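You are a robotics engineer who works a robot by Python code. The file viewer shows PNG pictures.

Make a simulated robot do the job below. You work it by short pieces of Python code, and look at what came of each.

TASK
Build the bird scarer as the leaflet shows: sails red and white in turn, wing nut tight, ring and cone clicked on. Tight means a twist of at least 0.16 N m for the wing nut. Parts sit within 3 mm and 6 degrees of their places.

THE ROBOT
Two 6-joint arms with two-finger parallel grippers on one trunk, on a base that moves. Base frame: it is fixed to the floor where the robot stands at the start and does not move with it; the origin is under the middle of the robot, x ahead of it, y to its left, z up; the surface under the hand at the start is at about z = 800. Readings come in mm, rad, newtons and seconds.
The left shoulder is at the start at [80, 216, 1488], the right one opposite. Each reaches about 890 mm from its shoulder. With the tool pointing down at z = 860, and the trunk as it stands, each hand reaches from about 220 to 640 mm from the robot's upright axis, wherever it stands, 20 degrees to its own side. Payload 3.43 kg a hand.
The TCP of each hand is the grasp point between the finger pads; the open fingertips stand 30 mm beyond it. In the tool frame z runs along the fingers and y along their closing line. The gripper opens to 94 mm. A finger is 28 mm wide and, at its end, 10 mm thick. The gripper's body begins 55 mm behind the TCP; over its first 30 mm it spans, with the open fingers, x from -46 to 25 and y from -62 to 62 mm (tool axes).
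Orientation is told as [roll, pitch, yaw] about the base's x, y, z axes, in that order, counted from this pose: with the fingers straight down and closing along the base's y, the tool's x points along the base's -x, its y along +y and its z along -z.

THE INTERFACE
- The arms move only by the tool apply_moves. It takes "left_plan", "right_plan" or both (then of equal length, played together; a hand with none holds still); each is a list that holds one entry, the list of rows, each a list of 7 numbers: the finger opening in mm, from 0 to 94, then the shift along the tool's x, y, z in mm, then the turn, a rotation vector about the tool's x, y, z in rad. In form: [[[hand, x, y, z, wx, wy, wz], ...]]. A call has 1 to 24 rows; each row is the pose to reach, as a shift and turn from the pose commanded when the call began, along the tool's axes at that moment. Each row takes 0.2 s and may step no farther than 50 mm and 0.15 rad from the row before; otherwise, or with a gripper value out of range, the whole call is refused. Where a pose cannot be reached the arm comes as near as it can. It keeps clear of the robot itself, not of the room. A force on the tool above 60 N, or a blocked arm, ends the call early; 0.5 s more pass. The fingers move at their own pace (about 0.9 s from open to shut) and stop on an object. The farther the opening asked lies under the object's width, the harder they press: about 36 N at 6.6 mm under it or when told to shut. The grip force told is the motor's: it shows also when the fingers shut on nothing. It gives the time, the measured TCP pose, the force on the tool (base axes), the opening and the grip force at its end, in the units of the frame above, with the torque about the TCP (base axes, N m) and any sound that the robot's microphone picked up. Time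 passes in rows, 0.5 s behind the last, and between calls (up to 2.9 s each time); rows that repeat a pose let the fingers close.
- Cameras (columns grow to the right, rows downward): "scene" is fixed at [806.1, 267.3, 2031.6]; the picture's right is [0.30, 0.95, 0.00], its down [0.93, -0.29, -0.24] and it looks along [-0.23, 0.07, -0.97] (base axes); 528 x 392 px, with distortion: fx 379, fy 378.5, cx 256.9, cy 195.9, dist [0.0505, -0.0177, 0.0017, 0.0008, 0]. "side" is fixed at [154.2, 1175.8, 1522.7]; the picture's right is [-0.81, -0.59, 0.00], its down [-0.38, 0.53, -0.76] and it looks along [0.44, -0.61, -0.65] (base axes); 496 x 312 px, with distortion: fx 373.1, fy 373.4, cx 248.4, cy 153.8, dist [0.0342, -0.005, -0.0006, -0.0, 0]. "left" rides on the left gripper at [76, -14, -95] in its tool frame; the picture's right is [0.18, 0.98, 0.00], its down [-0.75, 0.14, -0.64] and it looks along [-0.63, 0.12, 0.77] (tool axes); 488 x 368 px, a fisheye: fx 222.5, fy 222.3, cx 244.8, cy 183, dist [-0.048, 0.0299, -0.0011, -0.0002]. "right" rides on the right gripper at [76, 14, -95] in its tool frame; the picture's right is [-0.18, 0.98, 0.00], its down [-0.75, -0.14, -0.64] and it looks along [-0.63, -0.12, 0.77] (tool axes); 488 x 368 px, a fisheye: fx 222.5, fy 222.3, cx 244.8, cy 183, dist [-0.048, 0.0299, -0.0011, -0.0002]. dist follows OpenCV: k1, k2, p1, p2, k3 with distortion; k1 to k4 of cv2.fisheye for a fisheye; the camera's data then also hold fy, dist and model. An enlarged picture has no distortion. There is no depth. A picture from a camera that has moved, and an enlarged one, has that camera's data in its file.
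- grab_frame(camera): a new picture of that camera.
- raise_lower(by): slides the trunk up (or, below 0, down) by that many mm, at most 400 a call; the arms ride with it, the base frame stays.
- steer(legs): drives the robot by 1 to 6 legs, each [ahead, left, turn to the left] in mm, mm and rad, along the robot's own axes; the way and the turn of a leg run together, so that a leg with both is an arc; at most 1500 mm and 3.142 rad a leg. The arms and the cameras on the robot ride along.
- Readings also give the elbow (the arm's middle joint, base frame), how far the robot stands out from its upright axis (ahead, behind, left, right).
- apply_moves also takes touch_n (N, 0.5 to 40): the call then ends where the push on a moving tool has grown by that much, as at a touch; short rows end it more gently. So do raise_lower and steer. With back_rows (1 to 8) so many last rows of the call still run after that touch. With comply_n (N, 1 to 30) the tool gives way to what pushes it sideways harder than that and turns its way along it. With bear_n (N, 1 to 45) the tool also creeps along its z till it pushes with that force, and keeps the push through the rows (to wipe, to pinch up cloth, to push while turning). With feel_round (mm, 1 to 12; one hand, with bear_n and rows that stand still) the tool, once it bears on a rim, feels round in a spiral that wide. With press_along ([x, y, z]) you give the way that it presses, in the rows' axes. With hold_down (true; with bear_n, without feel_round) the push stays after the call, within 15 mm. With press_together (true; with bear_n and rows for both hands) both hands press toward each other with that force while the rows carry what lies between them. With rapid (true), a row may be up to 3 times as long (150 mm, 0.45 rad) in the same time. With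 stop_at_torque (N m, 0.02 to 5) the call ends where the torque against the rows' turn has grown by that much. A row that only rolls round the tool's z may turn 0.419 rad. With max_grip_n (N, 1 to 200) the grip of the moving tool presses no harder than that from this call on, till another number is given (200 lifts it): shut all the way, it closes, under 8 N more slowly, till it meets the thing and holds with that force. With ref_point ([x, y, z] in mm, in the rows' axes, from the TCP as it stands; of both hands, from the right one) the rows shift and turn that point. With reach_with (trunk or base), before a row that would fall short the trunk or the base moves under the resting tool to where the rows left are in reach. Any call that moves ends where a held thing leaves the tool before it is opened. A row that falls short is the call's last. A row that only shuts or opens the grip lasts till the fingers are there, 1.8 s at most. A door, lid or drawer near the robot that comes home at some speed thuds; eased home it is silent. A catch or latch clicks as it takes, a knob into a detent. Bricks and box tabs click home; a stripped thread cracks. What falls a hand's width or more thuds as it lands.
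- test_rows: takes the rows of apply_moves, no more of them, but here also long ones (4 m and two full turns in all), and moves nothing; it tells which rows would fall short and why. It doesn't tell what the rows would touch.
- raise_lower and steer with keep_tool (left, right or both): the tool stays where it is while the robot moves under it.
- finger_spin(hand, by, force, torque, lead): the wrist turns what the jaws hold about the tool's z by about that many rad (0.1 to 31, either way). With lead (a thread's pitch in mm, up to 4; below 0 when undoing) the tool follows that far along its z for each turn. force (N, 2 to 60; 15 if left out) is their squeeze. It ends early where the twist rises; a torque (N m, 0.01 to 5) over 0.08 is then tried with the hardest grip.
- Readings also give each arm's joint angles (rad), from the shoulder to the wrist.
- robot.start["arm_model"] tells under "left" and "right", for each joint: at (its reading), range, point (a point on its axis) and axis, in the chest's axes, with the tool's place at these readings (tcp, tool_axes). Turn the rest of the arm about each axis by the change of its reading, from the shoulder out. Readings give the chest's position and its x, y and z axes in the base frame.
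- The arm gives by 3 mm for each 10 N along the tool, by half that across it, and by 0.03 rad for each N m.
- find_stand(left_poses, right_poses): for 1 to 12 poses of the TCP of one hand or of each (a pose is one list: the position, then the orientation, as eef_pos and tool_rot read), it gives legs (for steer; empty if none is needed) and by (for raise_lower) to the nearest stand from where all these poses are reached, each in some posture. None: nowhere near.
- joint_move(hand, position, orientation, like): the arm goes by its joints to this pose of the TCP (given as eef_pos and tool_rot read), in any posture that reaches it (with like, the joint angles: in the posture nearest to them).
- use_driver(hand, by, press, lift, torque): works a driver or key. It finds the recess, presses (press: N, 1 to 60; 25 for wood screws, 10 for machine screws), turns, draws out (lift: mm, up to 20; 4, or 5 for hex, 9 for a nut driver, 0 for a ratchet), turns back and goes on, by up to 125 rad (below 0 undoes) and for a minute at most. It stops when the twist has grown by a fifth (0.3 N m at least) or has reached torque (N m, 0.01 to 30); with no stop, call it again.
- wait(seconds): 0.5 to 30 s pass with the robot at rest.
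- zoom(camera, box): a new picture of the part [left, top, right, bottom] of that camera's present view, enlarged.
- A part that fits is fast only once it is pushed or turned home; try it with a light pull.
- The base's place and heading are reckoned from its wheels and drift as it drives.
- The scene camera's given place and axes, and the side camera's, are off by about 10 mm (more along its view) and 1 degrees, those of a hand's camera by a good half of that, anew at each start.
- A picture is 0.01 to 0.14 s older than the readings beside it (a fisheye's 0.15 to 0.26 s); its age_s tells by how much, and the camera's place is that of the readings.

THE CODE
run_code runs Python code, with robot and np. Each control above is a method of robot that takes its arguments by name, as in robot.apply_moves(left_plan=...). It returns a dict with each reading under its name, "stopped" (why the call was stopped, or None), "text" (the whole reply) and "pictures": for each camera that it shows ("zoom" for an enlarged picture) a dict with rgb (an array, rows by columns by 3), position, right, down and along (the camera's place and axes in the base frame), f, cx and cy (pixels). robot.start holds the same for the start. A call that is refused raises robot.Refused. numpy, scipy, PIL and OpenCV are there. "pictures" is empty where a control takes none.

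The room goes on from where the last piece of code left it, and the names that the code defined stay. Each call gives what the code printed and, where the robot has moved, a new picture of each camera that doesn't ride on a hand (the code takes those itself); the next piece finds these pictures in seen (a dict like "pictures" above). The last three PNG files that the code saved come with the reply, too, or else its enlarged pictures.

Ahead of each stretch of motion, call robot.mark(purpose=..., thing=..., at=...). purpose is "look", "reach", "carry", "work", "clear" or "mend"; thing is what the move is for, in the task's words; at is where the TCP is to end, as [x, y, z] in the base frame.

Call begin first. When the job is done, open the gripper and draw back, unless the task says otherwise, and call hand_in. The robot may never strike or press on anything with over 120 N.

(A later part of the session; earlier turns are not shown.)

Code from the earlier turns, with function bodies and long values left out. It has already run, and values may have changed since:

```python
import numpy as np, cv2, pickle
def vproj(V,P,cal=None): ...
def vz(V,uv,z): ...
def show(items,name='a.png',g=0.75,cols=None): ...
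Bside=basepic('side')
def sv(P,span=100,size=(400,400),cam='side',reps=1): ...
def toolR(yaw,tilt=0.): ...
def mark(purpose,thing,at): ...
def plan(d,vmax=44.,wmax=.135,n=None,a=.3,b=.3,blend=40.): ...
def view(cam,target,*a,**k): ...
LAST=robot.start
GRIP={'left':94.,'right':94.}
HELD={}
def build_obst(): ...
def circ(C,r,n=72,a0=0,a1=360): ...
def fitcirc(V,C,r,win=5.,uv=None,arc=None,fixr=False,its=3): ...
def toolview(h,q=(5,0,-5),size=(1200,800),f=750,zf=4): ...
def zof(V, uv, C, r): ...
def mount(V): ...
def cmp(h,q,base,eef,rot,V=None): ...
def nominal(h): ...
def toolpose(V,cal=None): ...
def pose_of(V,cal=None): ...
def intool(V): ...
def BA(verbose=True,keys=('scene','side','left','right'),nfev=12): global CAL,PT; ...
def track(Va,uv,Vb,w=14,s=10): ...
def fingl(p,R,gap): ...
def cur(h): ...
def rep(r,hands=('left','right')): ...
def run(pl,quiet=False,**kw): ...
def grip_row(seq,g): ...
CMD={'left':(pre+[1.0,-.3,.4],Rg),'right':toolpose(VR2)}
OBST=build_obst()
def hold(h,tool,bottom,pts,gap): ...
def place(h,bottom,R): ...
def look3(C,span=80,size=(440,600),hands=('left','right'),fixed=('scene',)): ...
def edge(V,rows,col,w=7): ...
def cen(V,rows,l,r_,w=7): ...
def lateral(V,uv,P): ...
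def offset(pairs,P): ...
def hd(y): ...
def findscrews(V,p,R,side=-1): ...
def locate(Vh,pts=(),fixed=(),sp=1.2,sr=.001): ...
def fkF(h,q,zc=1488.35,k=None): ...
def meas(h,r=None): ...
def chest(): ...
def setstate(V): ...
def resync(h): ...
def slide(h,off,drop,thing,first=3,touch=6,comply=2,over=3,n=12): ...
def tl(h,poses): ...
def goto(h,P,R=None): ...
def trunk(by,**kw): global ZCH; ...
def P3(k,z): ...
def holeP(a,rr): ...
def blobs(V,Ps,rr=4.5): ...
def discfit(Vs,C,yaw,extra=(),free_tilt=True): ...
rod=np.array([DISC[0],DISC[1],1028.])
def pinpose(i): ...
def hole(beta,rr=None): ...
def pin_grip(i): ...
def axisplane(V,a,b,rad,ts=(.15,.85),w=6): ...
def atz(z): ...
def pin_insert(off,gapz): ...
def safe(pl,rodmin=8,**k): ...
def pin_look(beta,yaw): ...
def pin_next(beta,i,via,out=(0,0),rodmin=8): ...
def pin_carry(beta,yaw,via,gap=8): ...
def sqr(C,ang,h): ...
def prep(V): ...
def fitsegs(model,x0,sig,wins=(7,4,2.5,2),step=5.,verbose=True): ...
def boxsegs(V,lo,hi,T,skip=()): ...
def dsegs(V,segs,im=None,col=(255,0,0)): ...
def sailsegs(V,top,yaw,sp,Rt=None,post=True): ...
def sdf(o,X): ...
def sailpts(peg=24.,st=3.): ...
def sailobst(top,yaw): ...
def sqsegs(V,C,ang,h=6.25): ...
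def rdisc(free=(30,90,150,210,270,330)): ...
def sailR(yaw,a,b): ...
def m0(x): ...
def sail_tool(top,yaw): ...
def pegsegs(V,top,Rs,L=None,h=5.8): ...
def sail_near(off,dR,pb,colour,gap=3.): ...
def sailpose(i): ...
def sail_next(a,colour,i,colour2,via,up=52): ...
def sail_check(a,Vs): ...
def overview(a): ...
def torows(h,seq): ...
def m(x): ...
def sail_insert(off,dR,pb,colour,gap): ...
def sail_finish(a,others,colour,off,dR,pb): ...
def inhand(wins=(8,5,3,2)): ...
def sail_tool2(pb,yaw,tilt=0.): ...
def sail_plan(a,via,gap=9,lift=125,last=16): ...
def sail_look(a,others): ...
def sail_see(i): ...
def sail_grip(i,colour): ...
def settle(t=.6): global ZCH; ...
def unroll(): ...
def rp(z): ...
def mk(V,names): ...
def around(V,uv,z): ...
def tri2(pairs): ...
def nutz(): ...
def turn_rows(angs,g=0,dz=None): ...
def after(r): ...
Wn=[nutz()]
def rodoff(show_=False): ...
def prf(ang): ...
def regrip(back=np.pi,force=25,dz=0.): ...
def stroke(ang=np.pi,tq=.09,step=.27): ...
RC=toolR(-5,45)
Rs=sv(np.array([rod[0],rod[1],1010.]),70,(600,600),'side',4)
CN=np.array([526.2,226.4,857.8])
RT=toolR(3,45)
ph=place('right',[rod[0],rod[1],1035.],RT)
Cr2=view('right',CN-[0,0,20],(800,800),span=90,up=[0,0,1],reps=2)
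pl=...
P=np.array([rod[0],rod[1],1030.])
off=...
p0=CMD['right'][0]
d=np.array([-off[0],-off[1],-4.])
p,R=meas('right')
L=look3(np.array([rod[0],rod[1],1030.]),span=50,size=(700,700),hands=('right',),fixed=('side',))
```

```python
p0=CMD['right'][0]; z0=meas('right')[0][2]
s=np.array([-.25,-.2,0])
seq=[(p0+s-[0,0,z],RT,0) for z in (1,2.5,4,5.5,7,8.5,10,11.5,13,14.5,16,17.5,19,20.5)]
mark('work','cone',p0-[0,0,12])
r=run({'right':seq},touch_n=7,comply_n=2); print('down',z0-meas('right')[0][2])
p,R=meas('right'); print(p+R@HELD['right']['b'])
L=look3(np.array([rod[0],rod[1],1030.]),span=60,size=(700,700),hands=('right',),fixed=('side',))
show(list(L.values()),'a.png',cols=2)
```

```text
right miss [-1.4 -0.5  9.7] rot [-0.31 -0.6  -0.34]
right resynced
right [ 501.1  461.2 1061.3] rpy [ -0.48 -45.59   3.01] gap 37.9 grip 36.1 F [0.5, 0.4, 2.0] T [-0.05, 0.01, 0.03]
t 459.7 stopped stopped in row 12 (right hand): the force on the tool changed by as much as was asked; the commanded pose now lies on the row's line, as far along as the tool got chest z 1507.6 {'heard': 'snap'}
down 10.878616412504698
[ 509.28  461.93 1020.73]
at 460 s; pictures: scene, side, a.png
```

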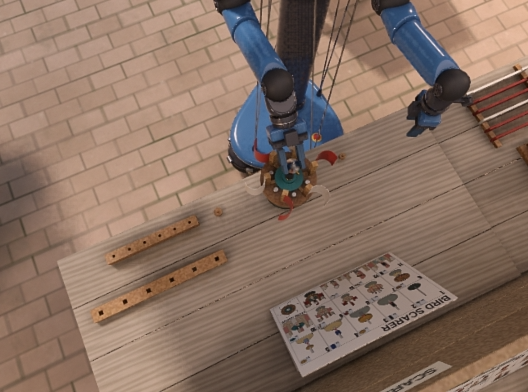

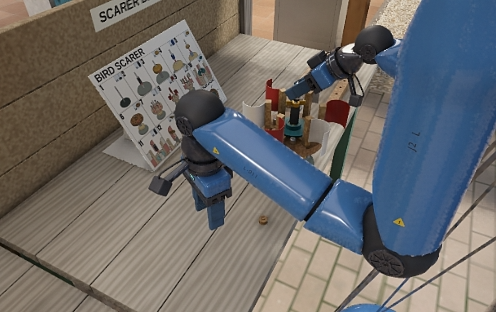

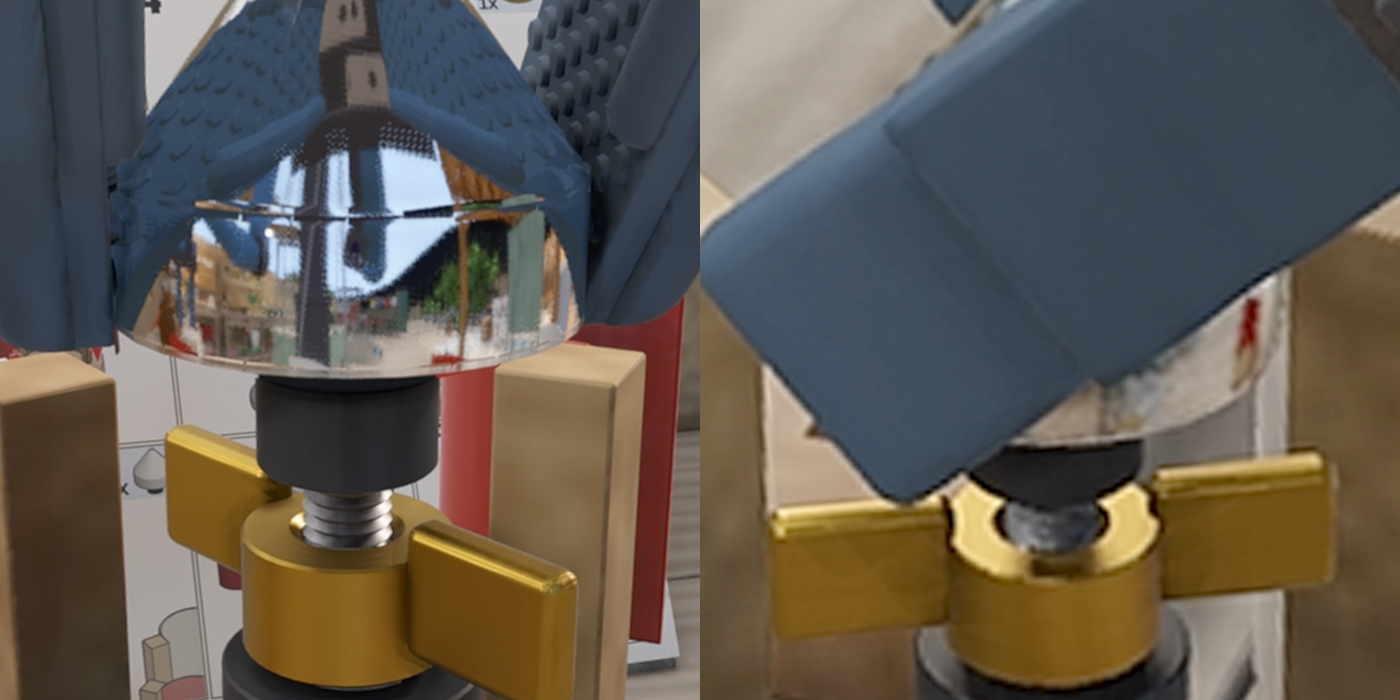

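```python
p0,R0=CMD['right']; Lp=[L['right']]
r=run({'right':[(p0-[0,0,z],R0,0) for z in (1,2,2.8,3.4)]},touch_n=14)
Lp.append(view('right',np.array([rod[0],rod[1],1030.]),(640,700),span=55,up=[0,0,1],reps=2))
p1=CMD['right'][0]; dz=p0[2]-p1[2]
r=run({'right':[(p1+[0,0,z],R0,0) for z in (dz*.5,dz,dz+1.2,dz+2.2)]})
Lp.append(view('right',np.array([rod[0],rod[1],1030.]),(640,700),span=55,up=[0,0,1],reps=2))
show(Lp,'a.png',cols=3)
```

```text
right miss [ 1.2 -0.2  3. ] rot [-0.1  -0.13 -0.02]
right [ 502.2  461.  1060.9] rpy [ -0.64 -45.71   3.09] gap 37.9 grip 35.8 F [1.5, -0.7, 7.0] T [-0.11, 0.09, 0.03]
t 460.6 stopped None chest z 1507.7 
right miss [ 0.6  0.2 -1.6] rot [-0.13 -0.02 -0.04]
right [ 501.7  461.4 1061.9] rpy [ -0.68 -45.6    3.1 ] gap 37.9 grip 35.9 F [-0.7, 2.9, -6.4] T [-0.15, -0.04, -0.02]
t 461.6 stopped None chest z 1507.2
at 462 s; pictures: scene, side, a.png
```

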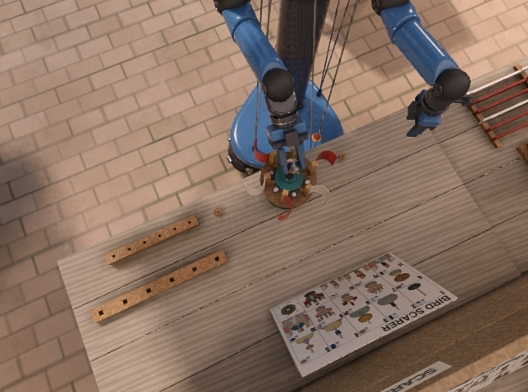

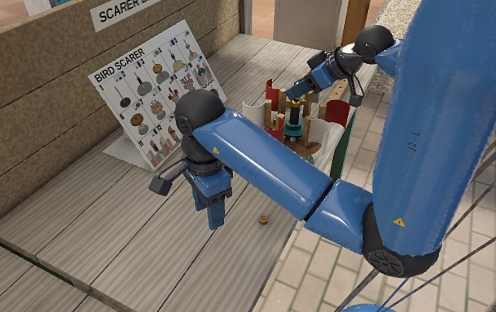

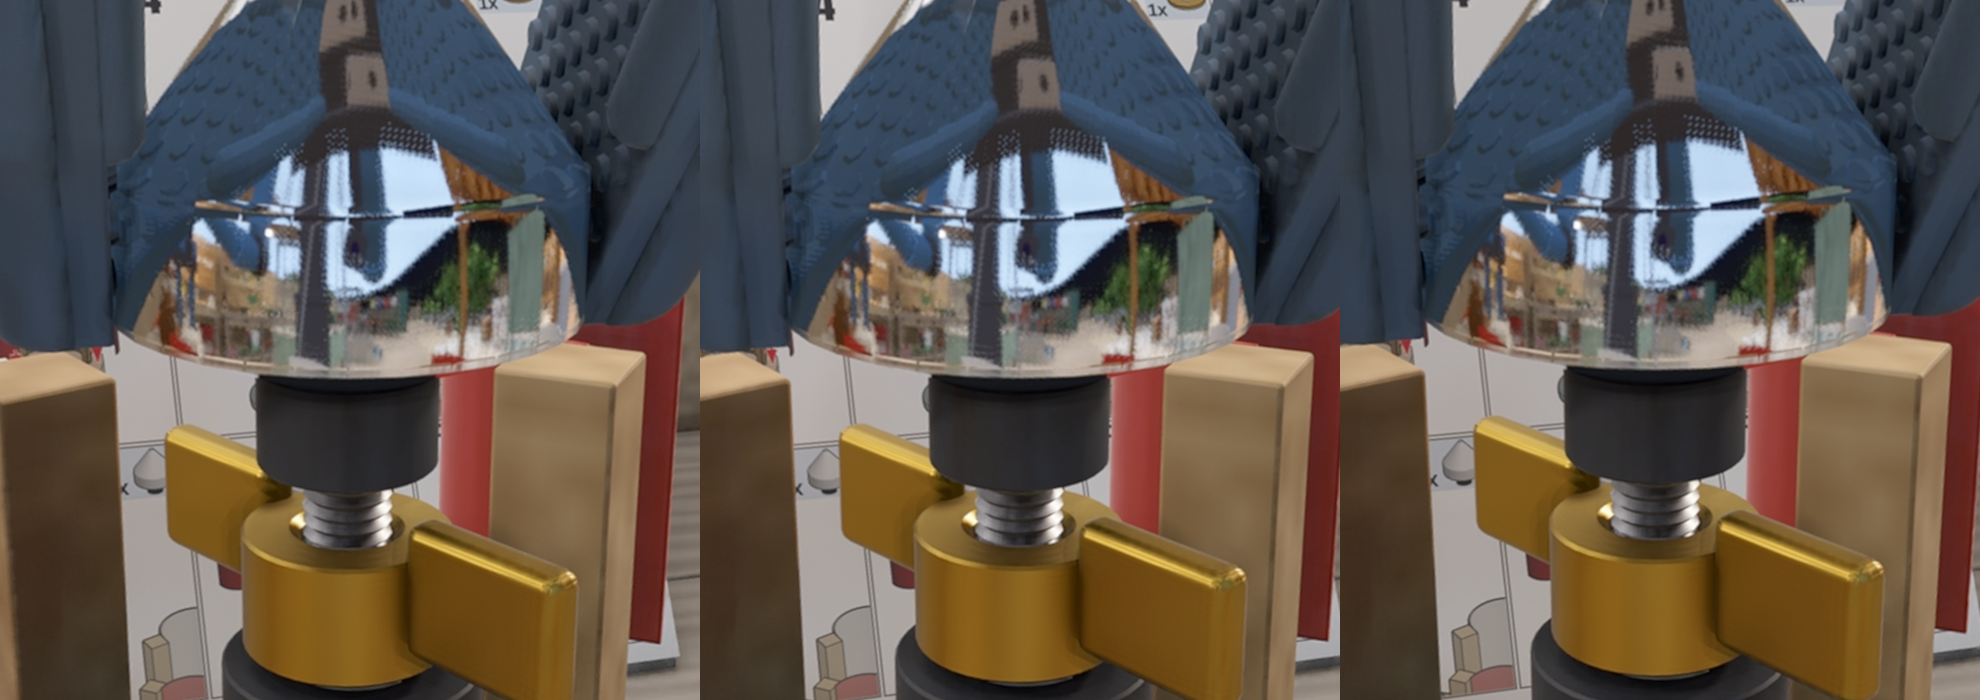

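```python
p1=CMD['right'][0]-[0,0,1.6]
pe=np.array([385,300,1115.])
mark('clear','cone',pe)
run({'right':[(p1,R0,0),(p1,R0,62),(p1,R0,62)]},quiet=True); print(LAST['right_finger_gap'],LAST['right_wrist_force'])
HELD.pop('right',None); GRIP['right']=62
OBST['conetop']=('cyl',rod.copy(),20,1030,1044); OBST['conetop2']=('cyl',rod.copy(),12,1044,1057); OBST['conetop3']=('cyl',rod.copy(),4,1057,1069)
pl=plan({'right':[(p1-62*R0[:,2],R0,66,25),(pe,toolR(20,45),70)]},vmax=36)
print(np.round([s[0] for s in pl['right']])); safe(pl,lim=30)
run(pl); settle(.6)
A=view('right',np.array([rod[0],rod[1],940.]),(900,950),span=330,up=[0,0,1],reps=2,zf=3)
B=sv(np.array([rod[0],rod[1],940.]),330,(900,950),'scene',3)
show([A,B],'a.png',cols=2)
```

```text
62.2 [1.2, 0.4, -0.4]
[[ 496.  461. 1066.]
 [ 484.  461. 1078.]
 [ 464.  457. 1097.]
 [ 446.  435. 1107.]
 [ 432.  405. 1109.]
 [ 419.  376. 1110.]
 [ 406.  347. 1112.]
 [ 395.  321. 1114.]
 [ 388.  306. 1115.]
 [ 385.  300. 1115.]]
right rows 10 ik err 0.0 margin 0.23 maxdq 0.21 q [ 0.48 -0.23  2.29  0.69 -1.62 -0.93] | near: fing-rod 25.8@0, fing-s@90 29.4@0, fing-s@270 29.2@0, fing-nut 29.8@0, fing-conetop 11.1@0, fing-conetop2 19.1@0, fing-conetop3 27.2@0
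right miss [1.3 1.3 1. ] rot [ 0.04 -0.05 -0.13]
right [ 386.3  301.3 1116. ] rpy [  0.03 -45.06  19.85] gap 69.8 grip 0.0 F [1.0, 0.2, -0.2] T [-0.01, -0.01, 0.03]
t 465.7 stopped None chest z 1507.4
at 466 s; pictures: scene, side, a.png
```

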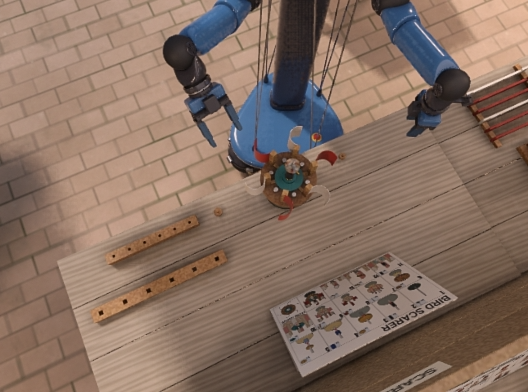

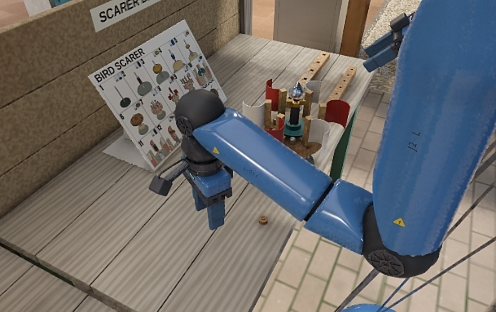

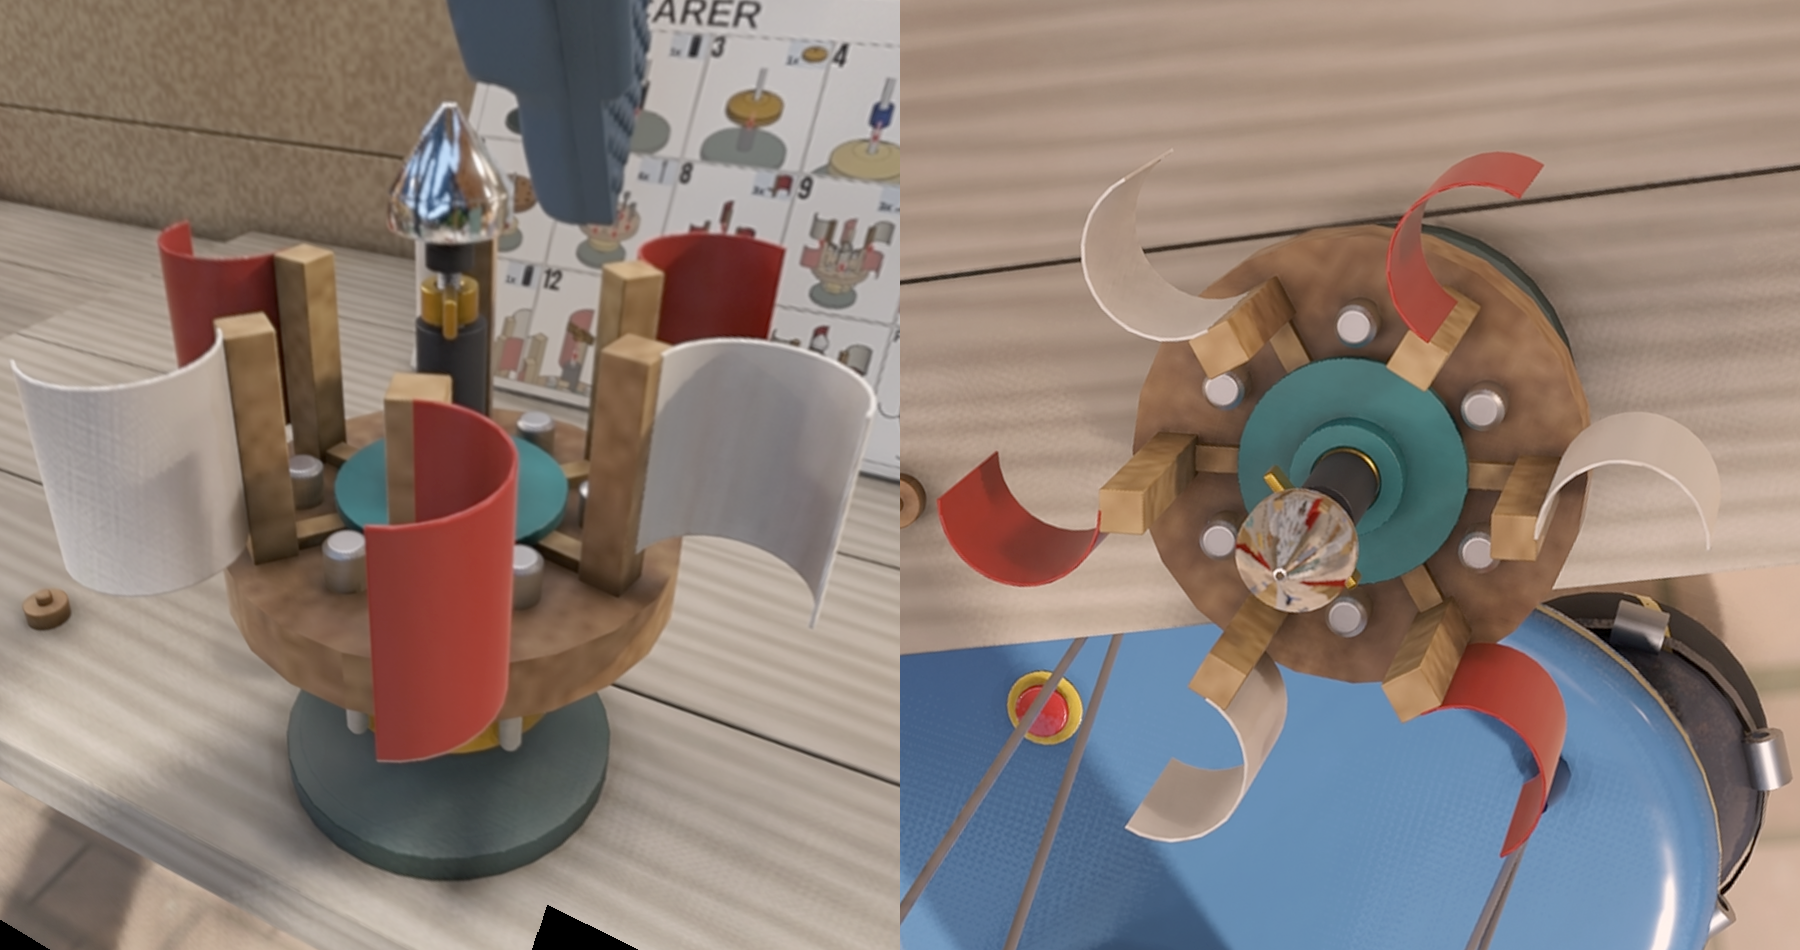

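```python
S=sv(np.array([rod[0],rod[1],1000.]),170,(700,800),'side',4)
Lf=view('side',[835,400,850],(700,800),span=190,up=[0,0,1],base=Bside,reps=4)
T=view('right',np.array([rod[0],rod[1],1030.]),(500,800),span=65,up=[0,0,1],reps=3)
show([S,Lf,T],'a.png',cols=3)
a=np.ravel(vz(Rs,np.array([92.,275]),1013)); b_=np.ravel(vz(Rs,np.array([507.,236]),1013)); print('wing az after release',np.degrees(np.arctan2(*(b_-a)[1::-1])))
W=Wn[-1]
for az in (214,216,218,220,222): print(az,np.round(vproj(W,np.array([rod[0]+25*np.cos(np.radians(az)),rod[1]+25*np.sin(np.radians(az)),1008]))-vproj(W,np.array([rod[0],rod[1],1008]))))
print('seen while tight: wing end - rod =',(1411-1505))
print(LAST['left_finger_gap'],LAST['right_finger_gap'],meas('left')[0],meas('right')[0])
```

```text
wing az after release -143.10016162334242
214 [[-114.   40.]]
216 [[-105.   40.]]
218 [[-97.  41.]]
220 [[-88.  42.]]
222 [[-79.  42.]]
seen while tight: wing end - rod = -94
43.4 69.8 [ 471.28  849.18 1002.88] [ 386.27  301.26 1115.74]
at 466 s; pictures: a.png
```

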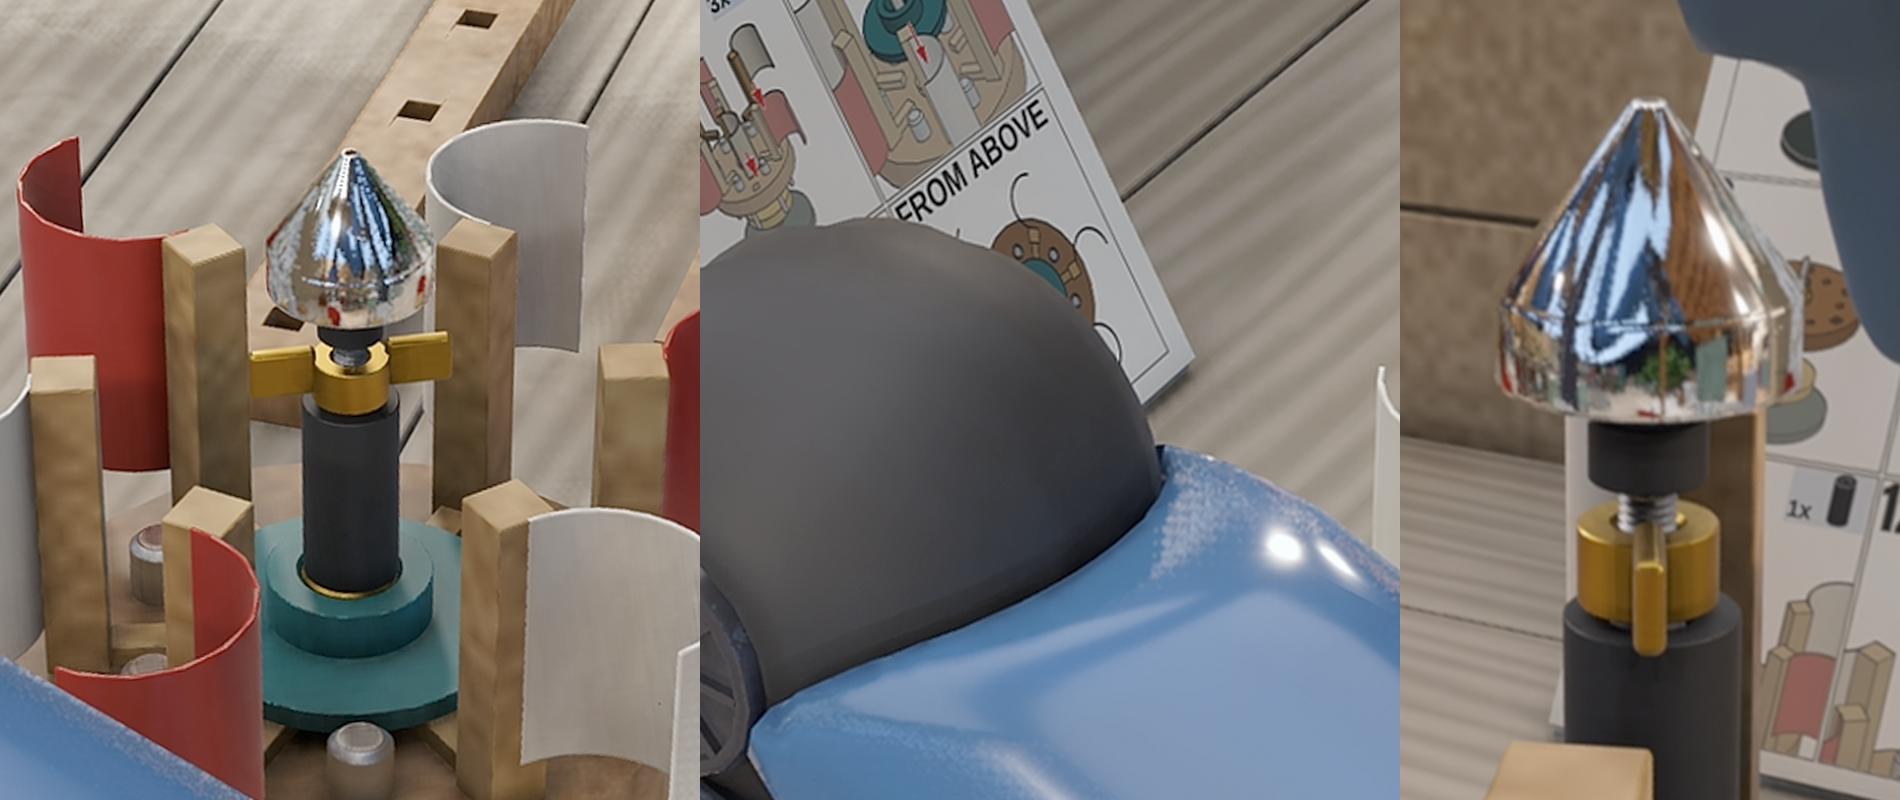

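Request:
hand_in()

```text
Handed in.
```

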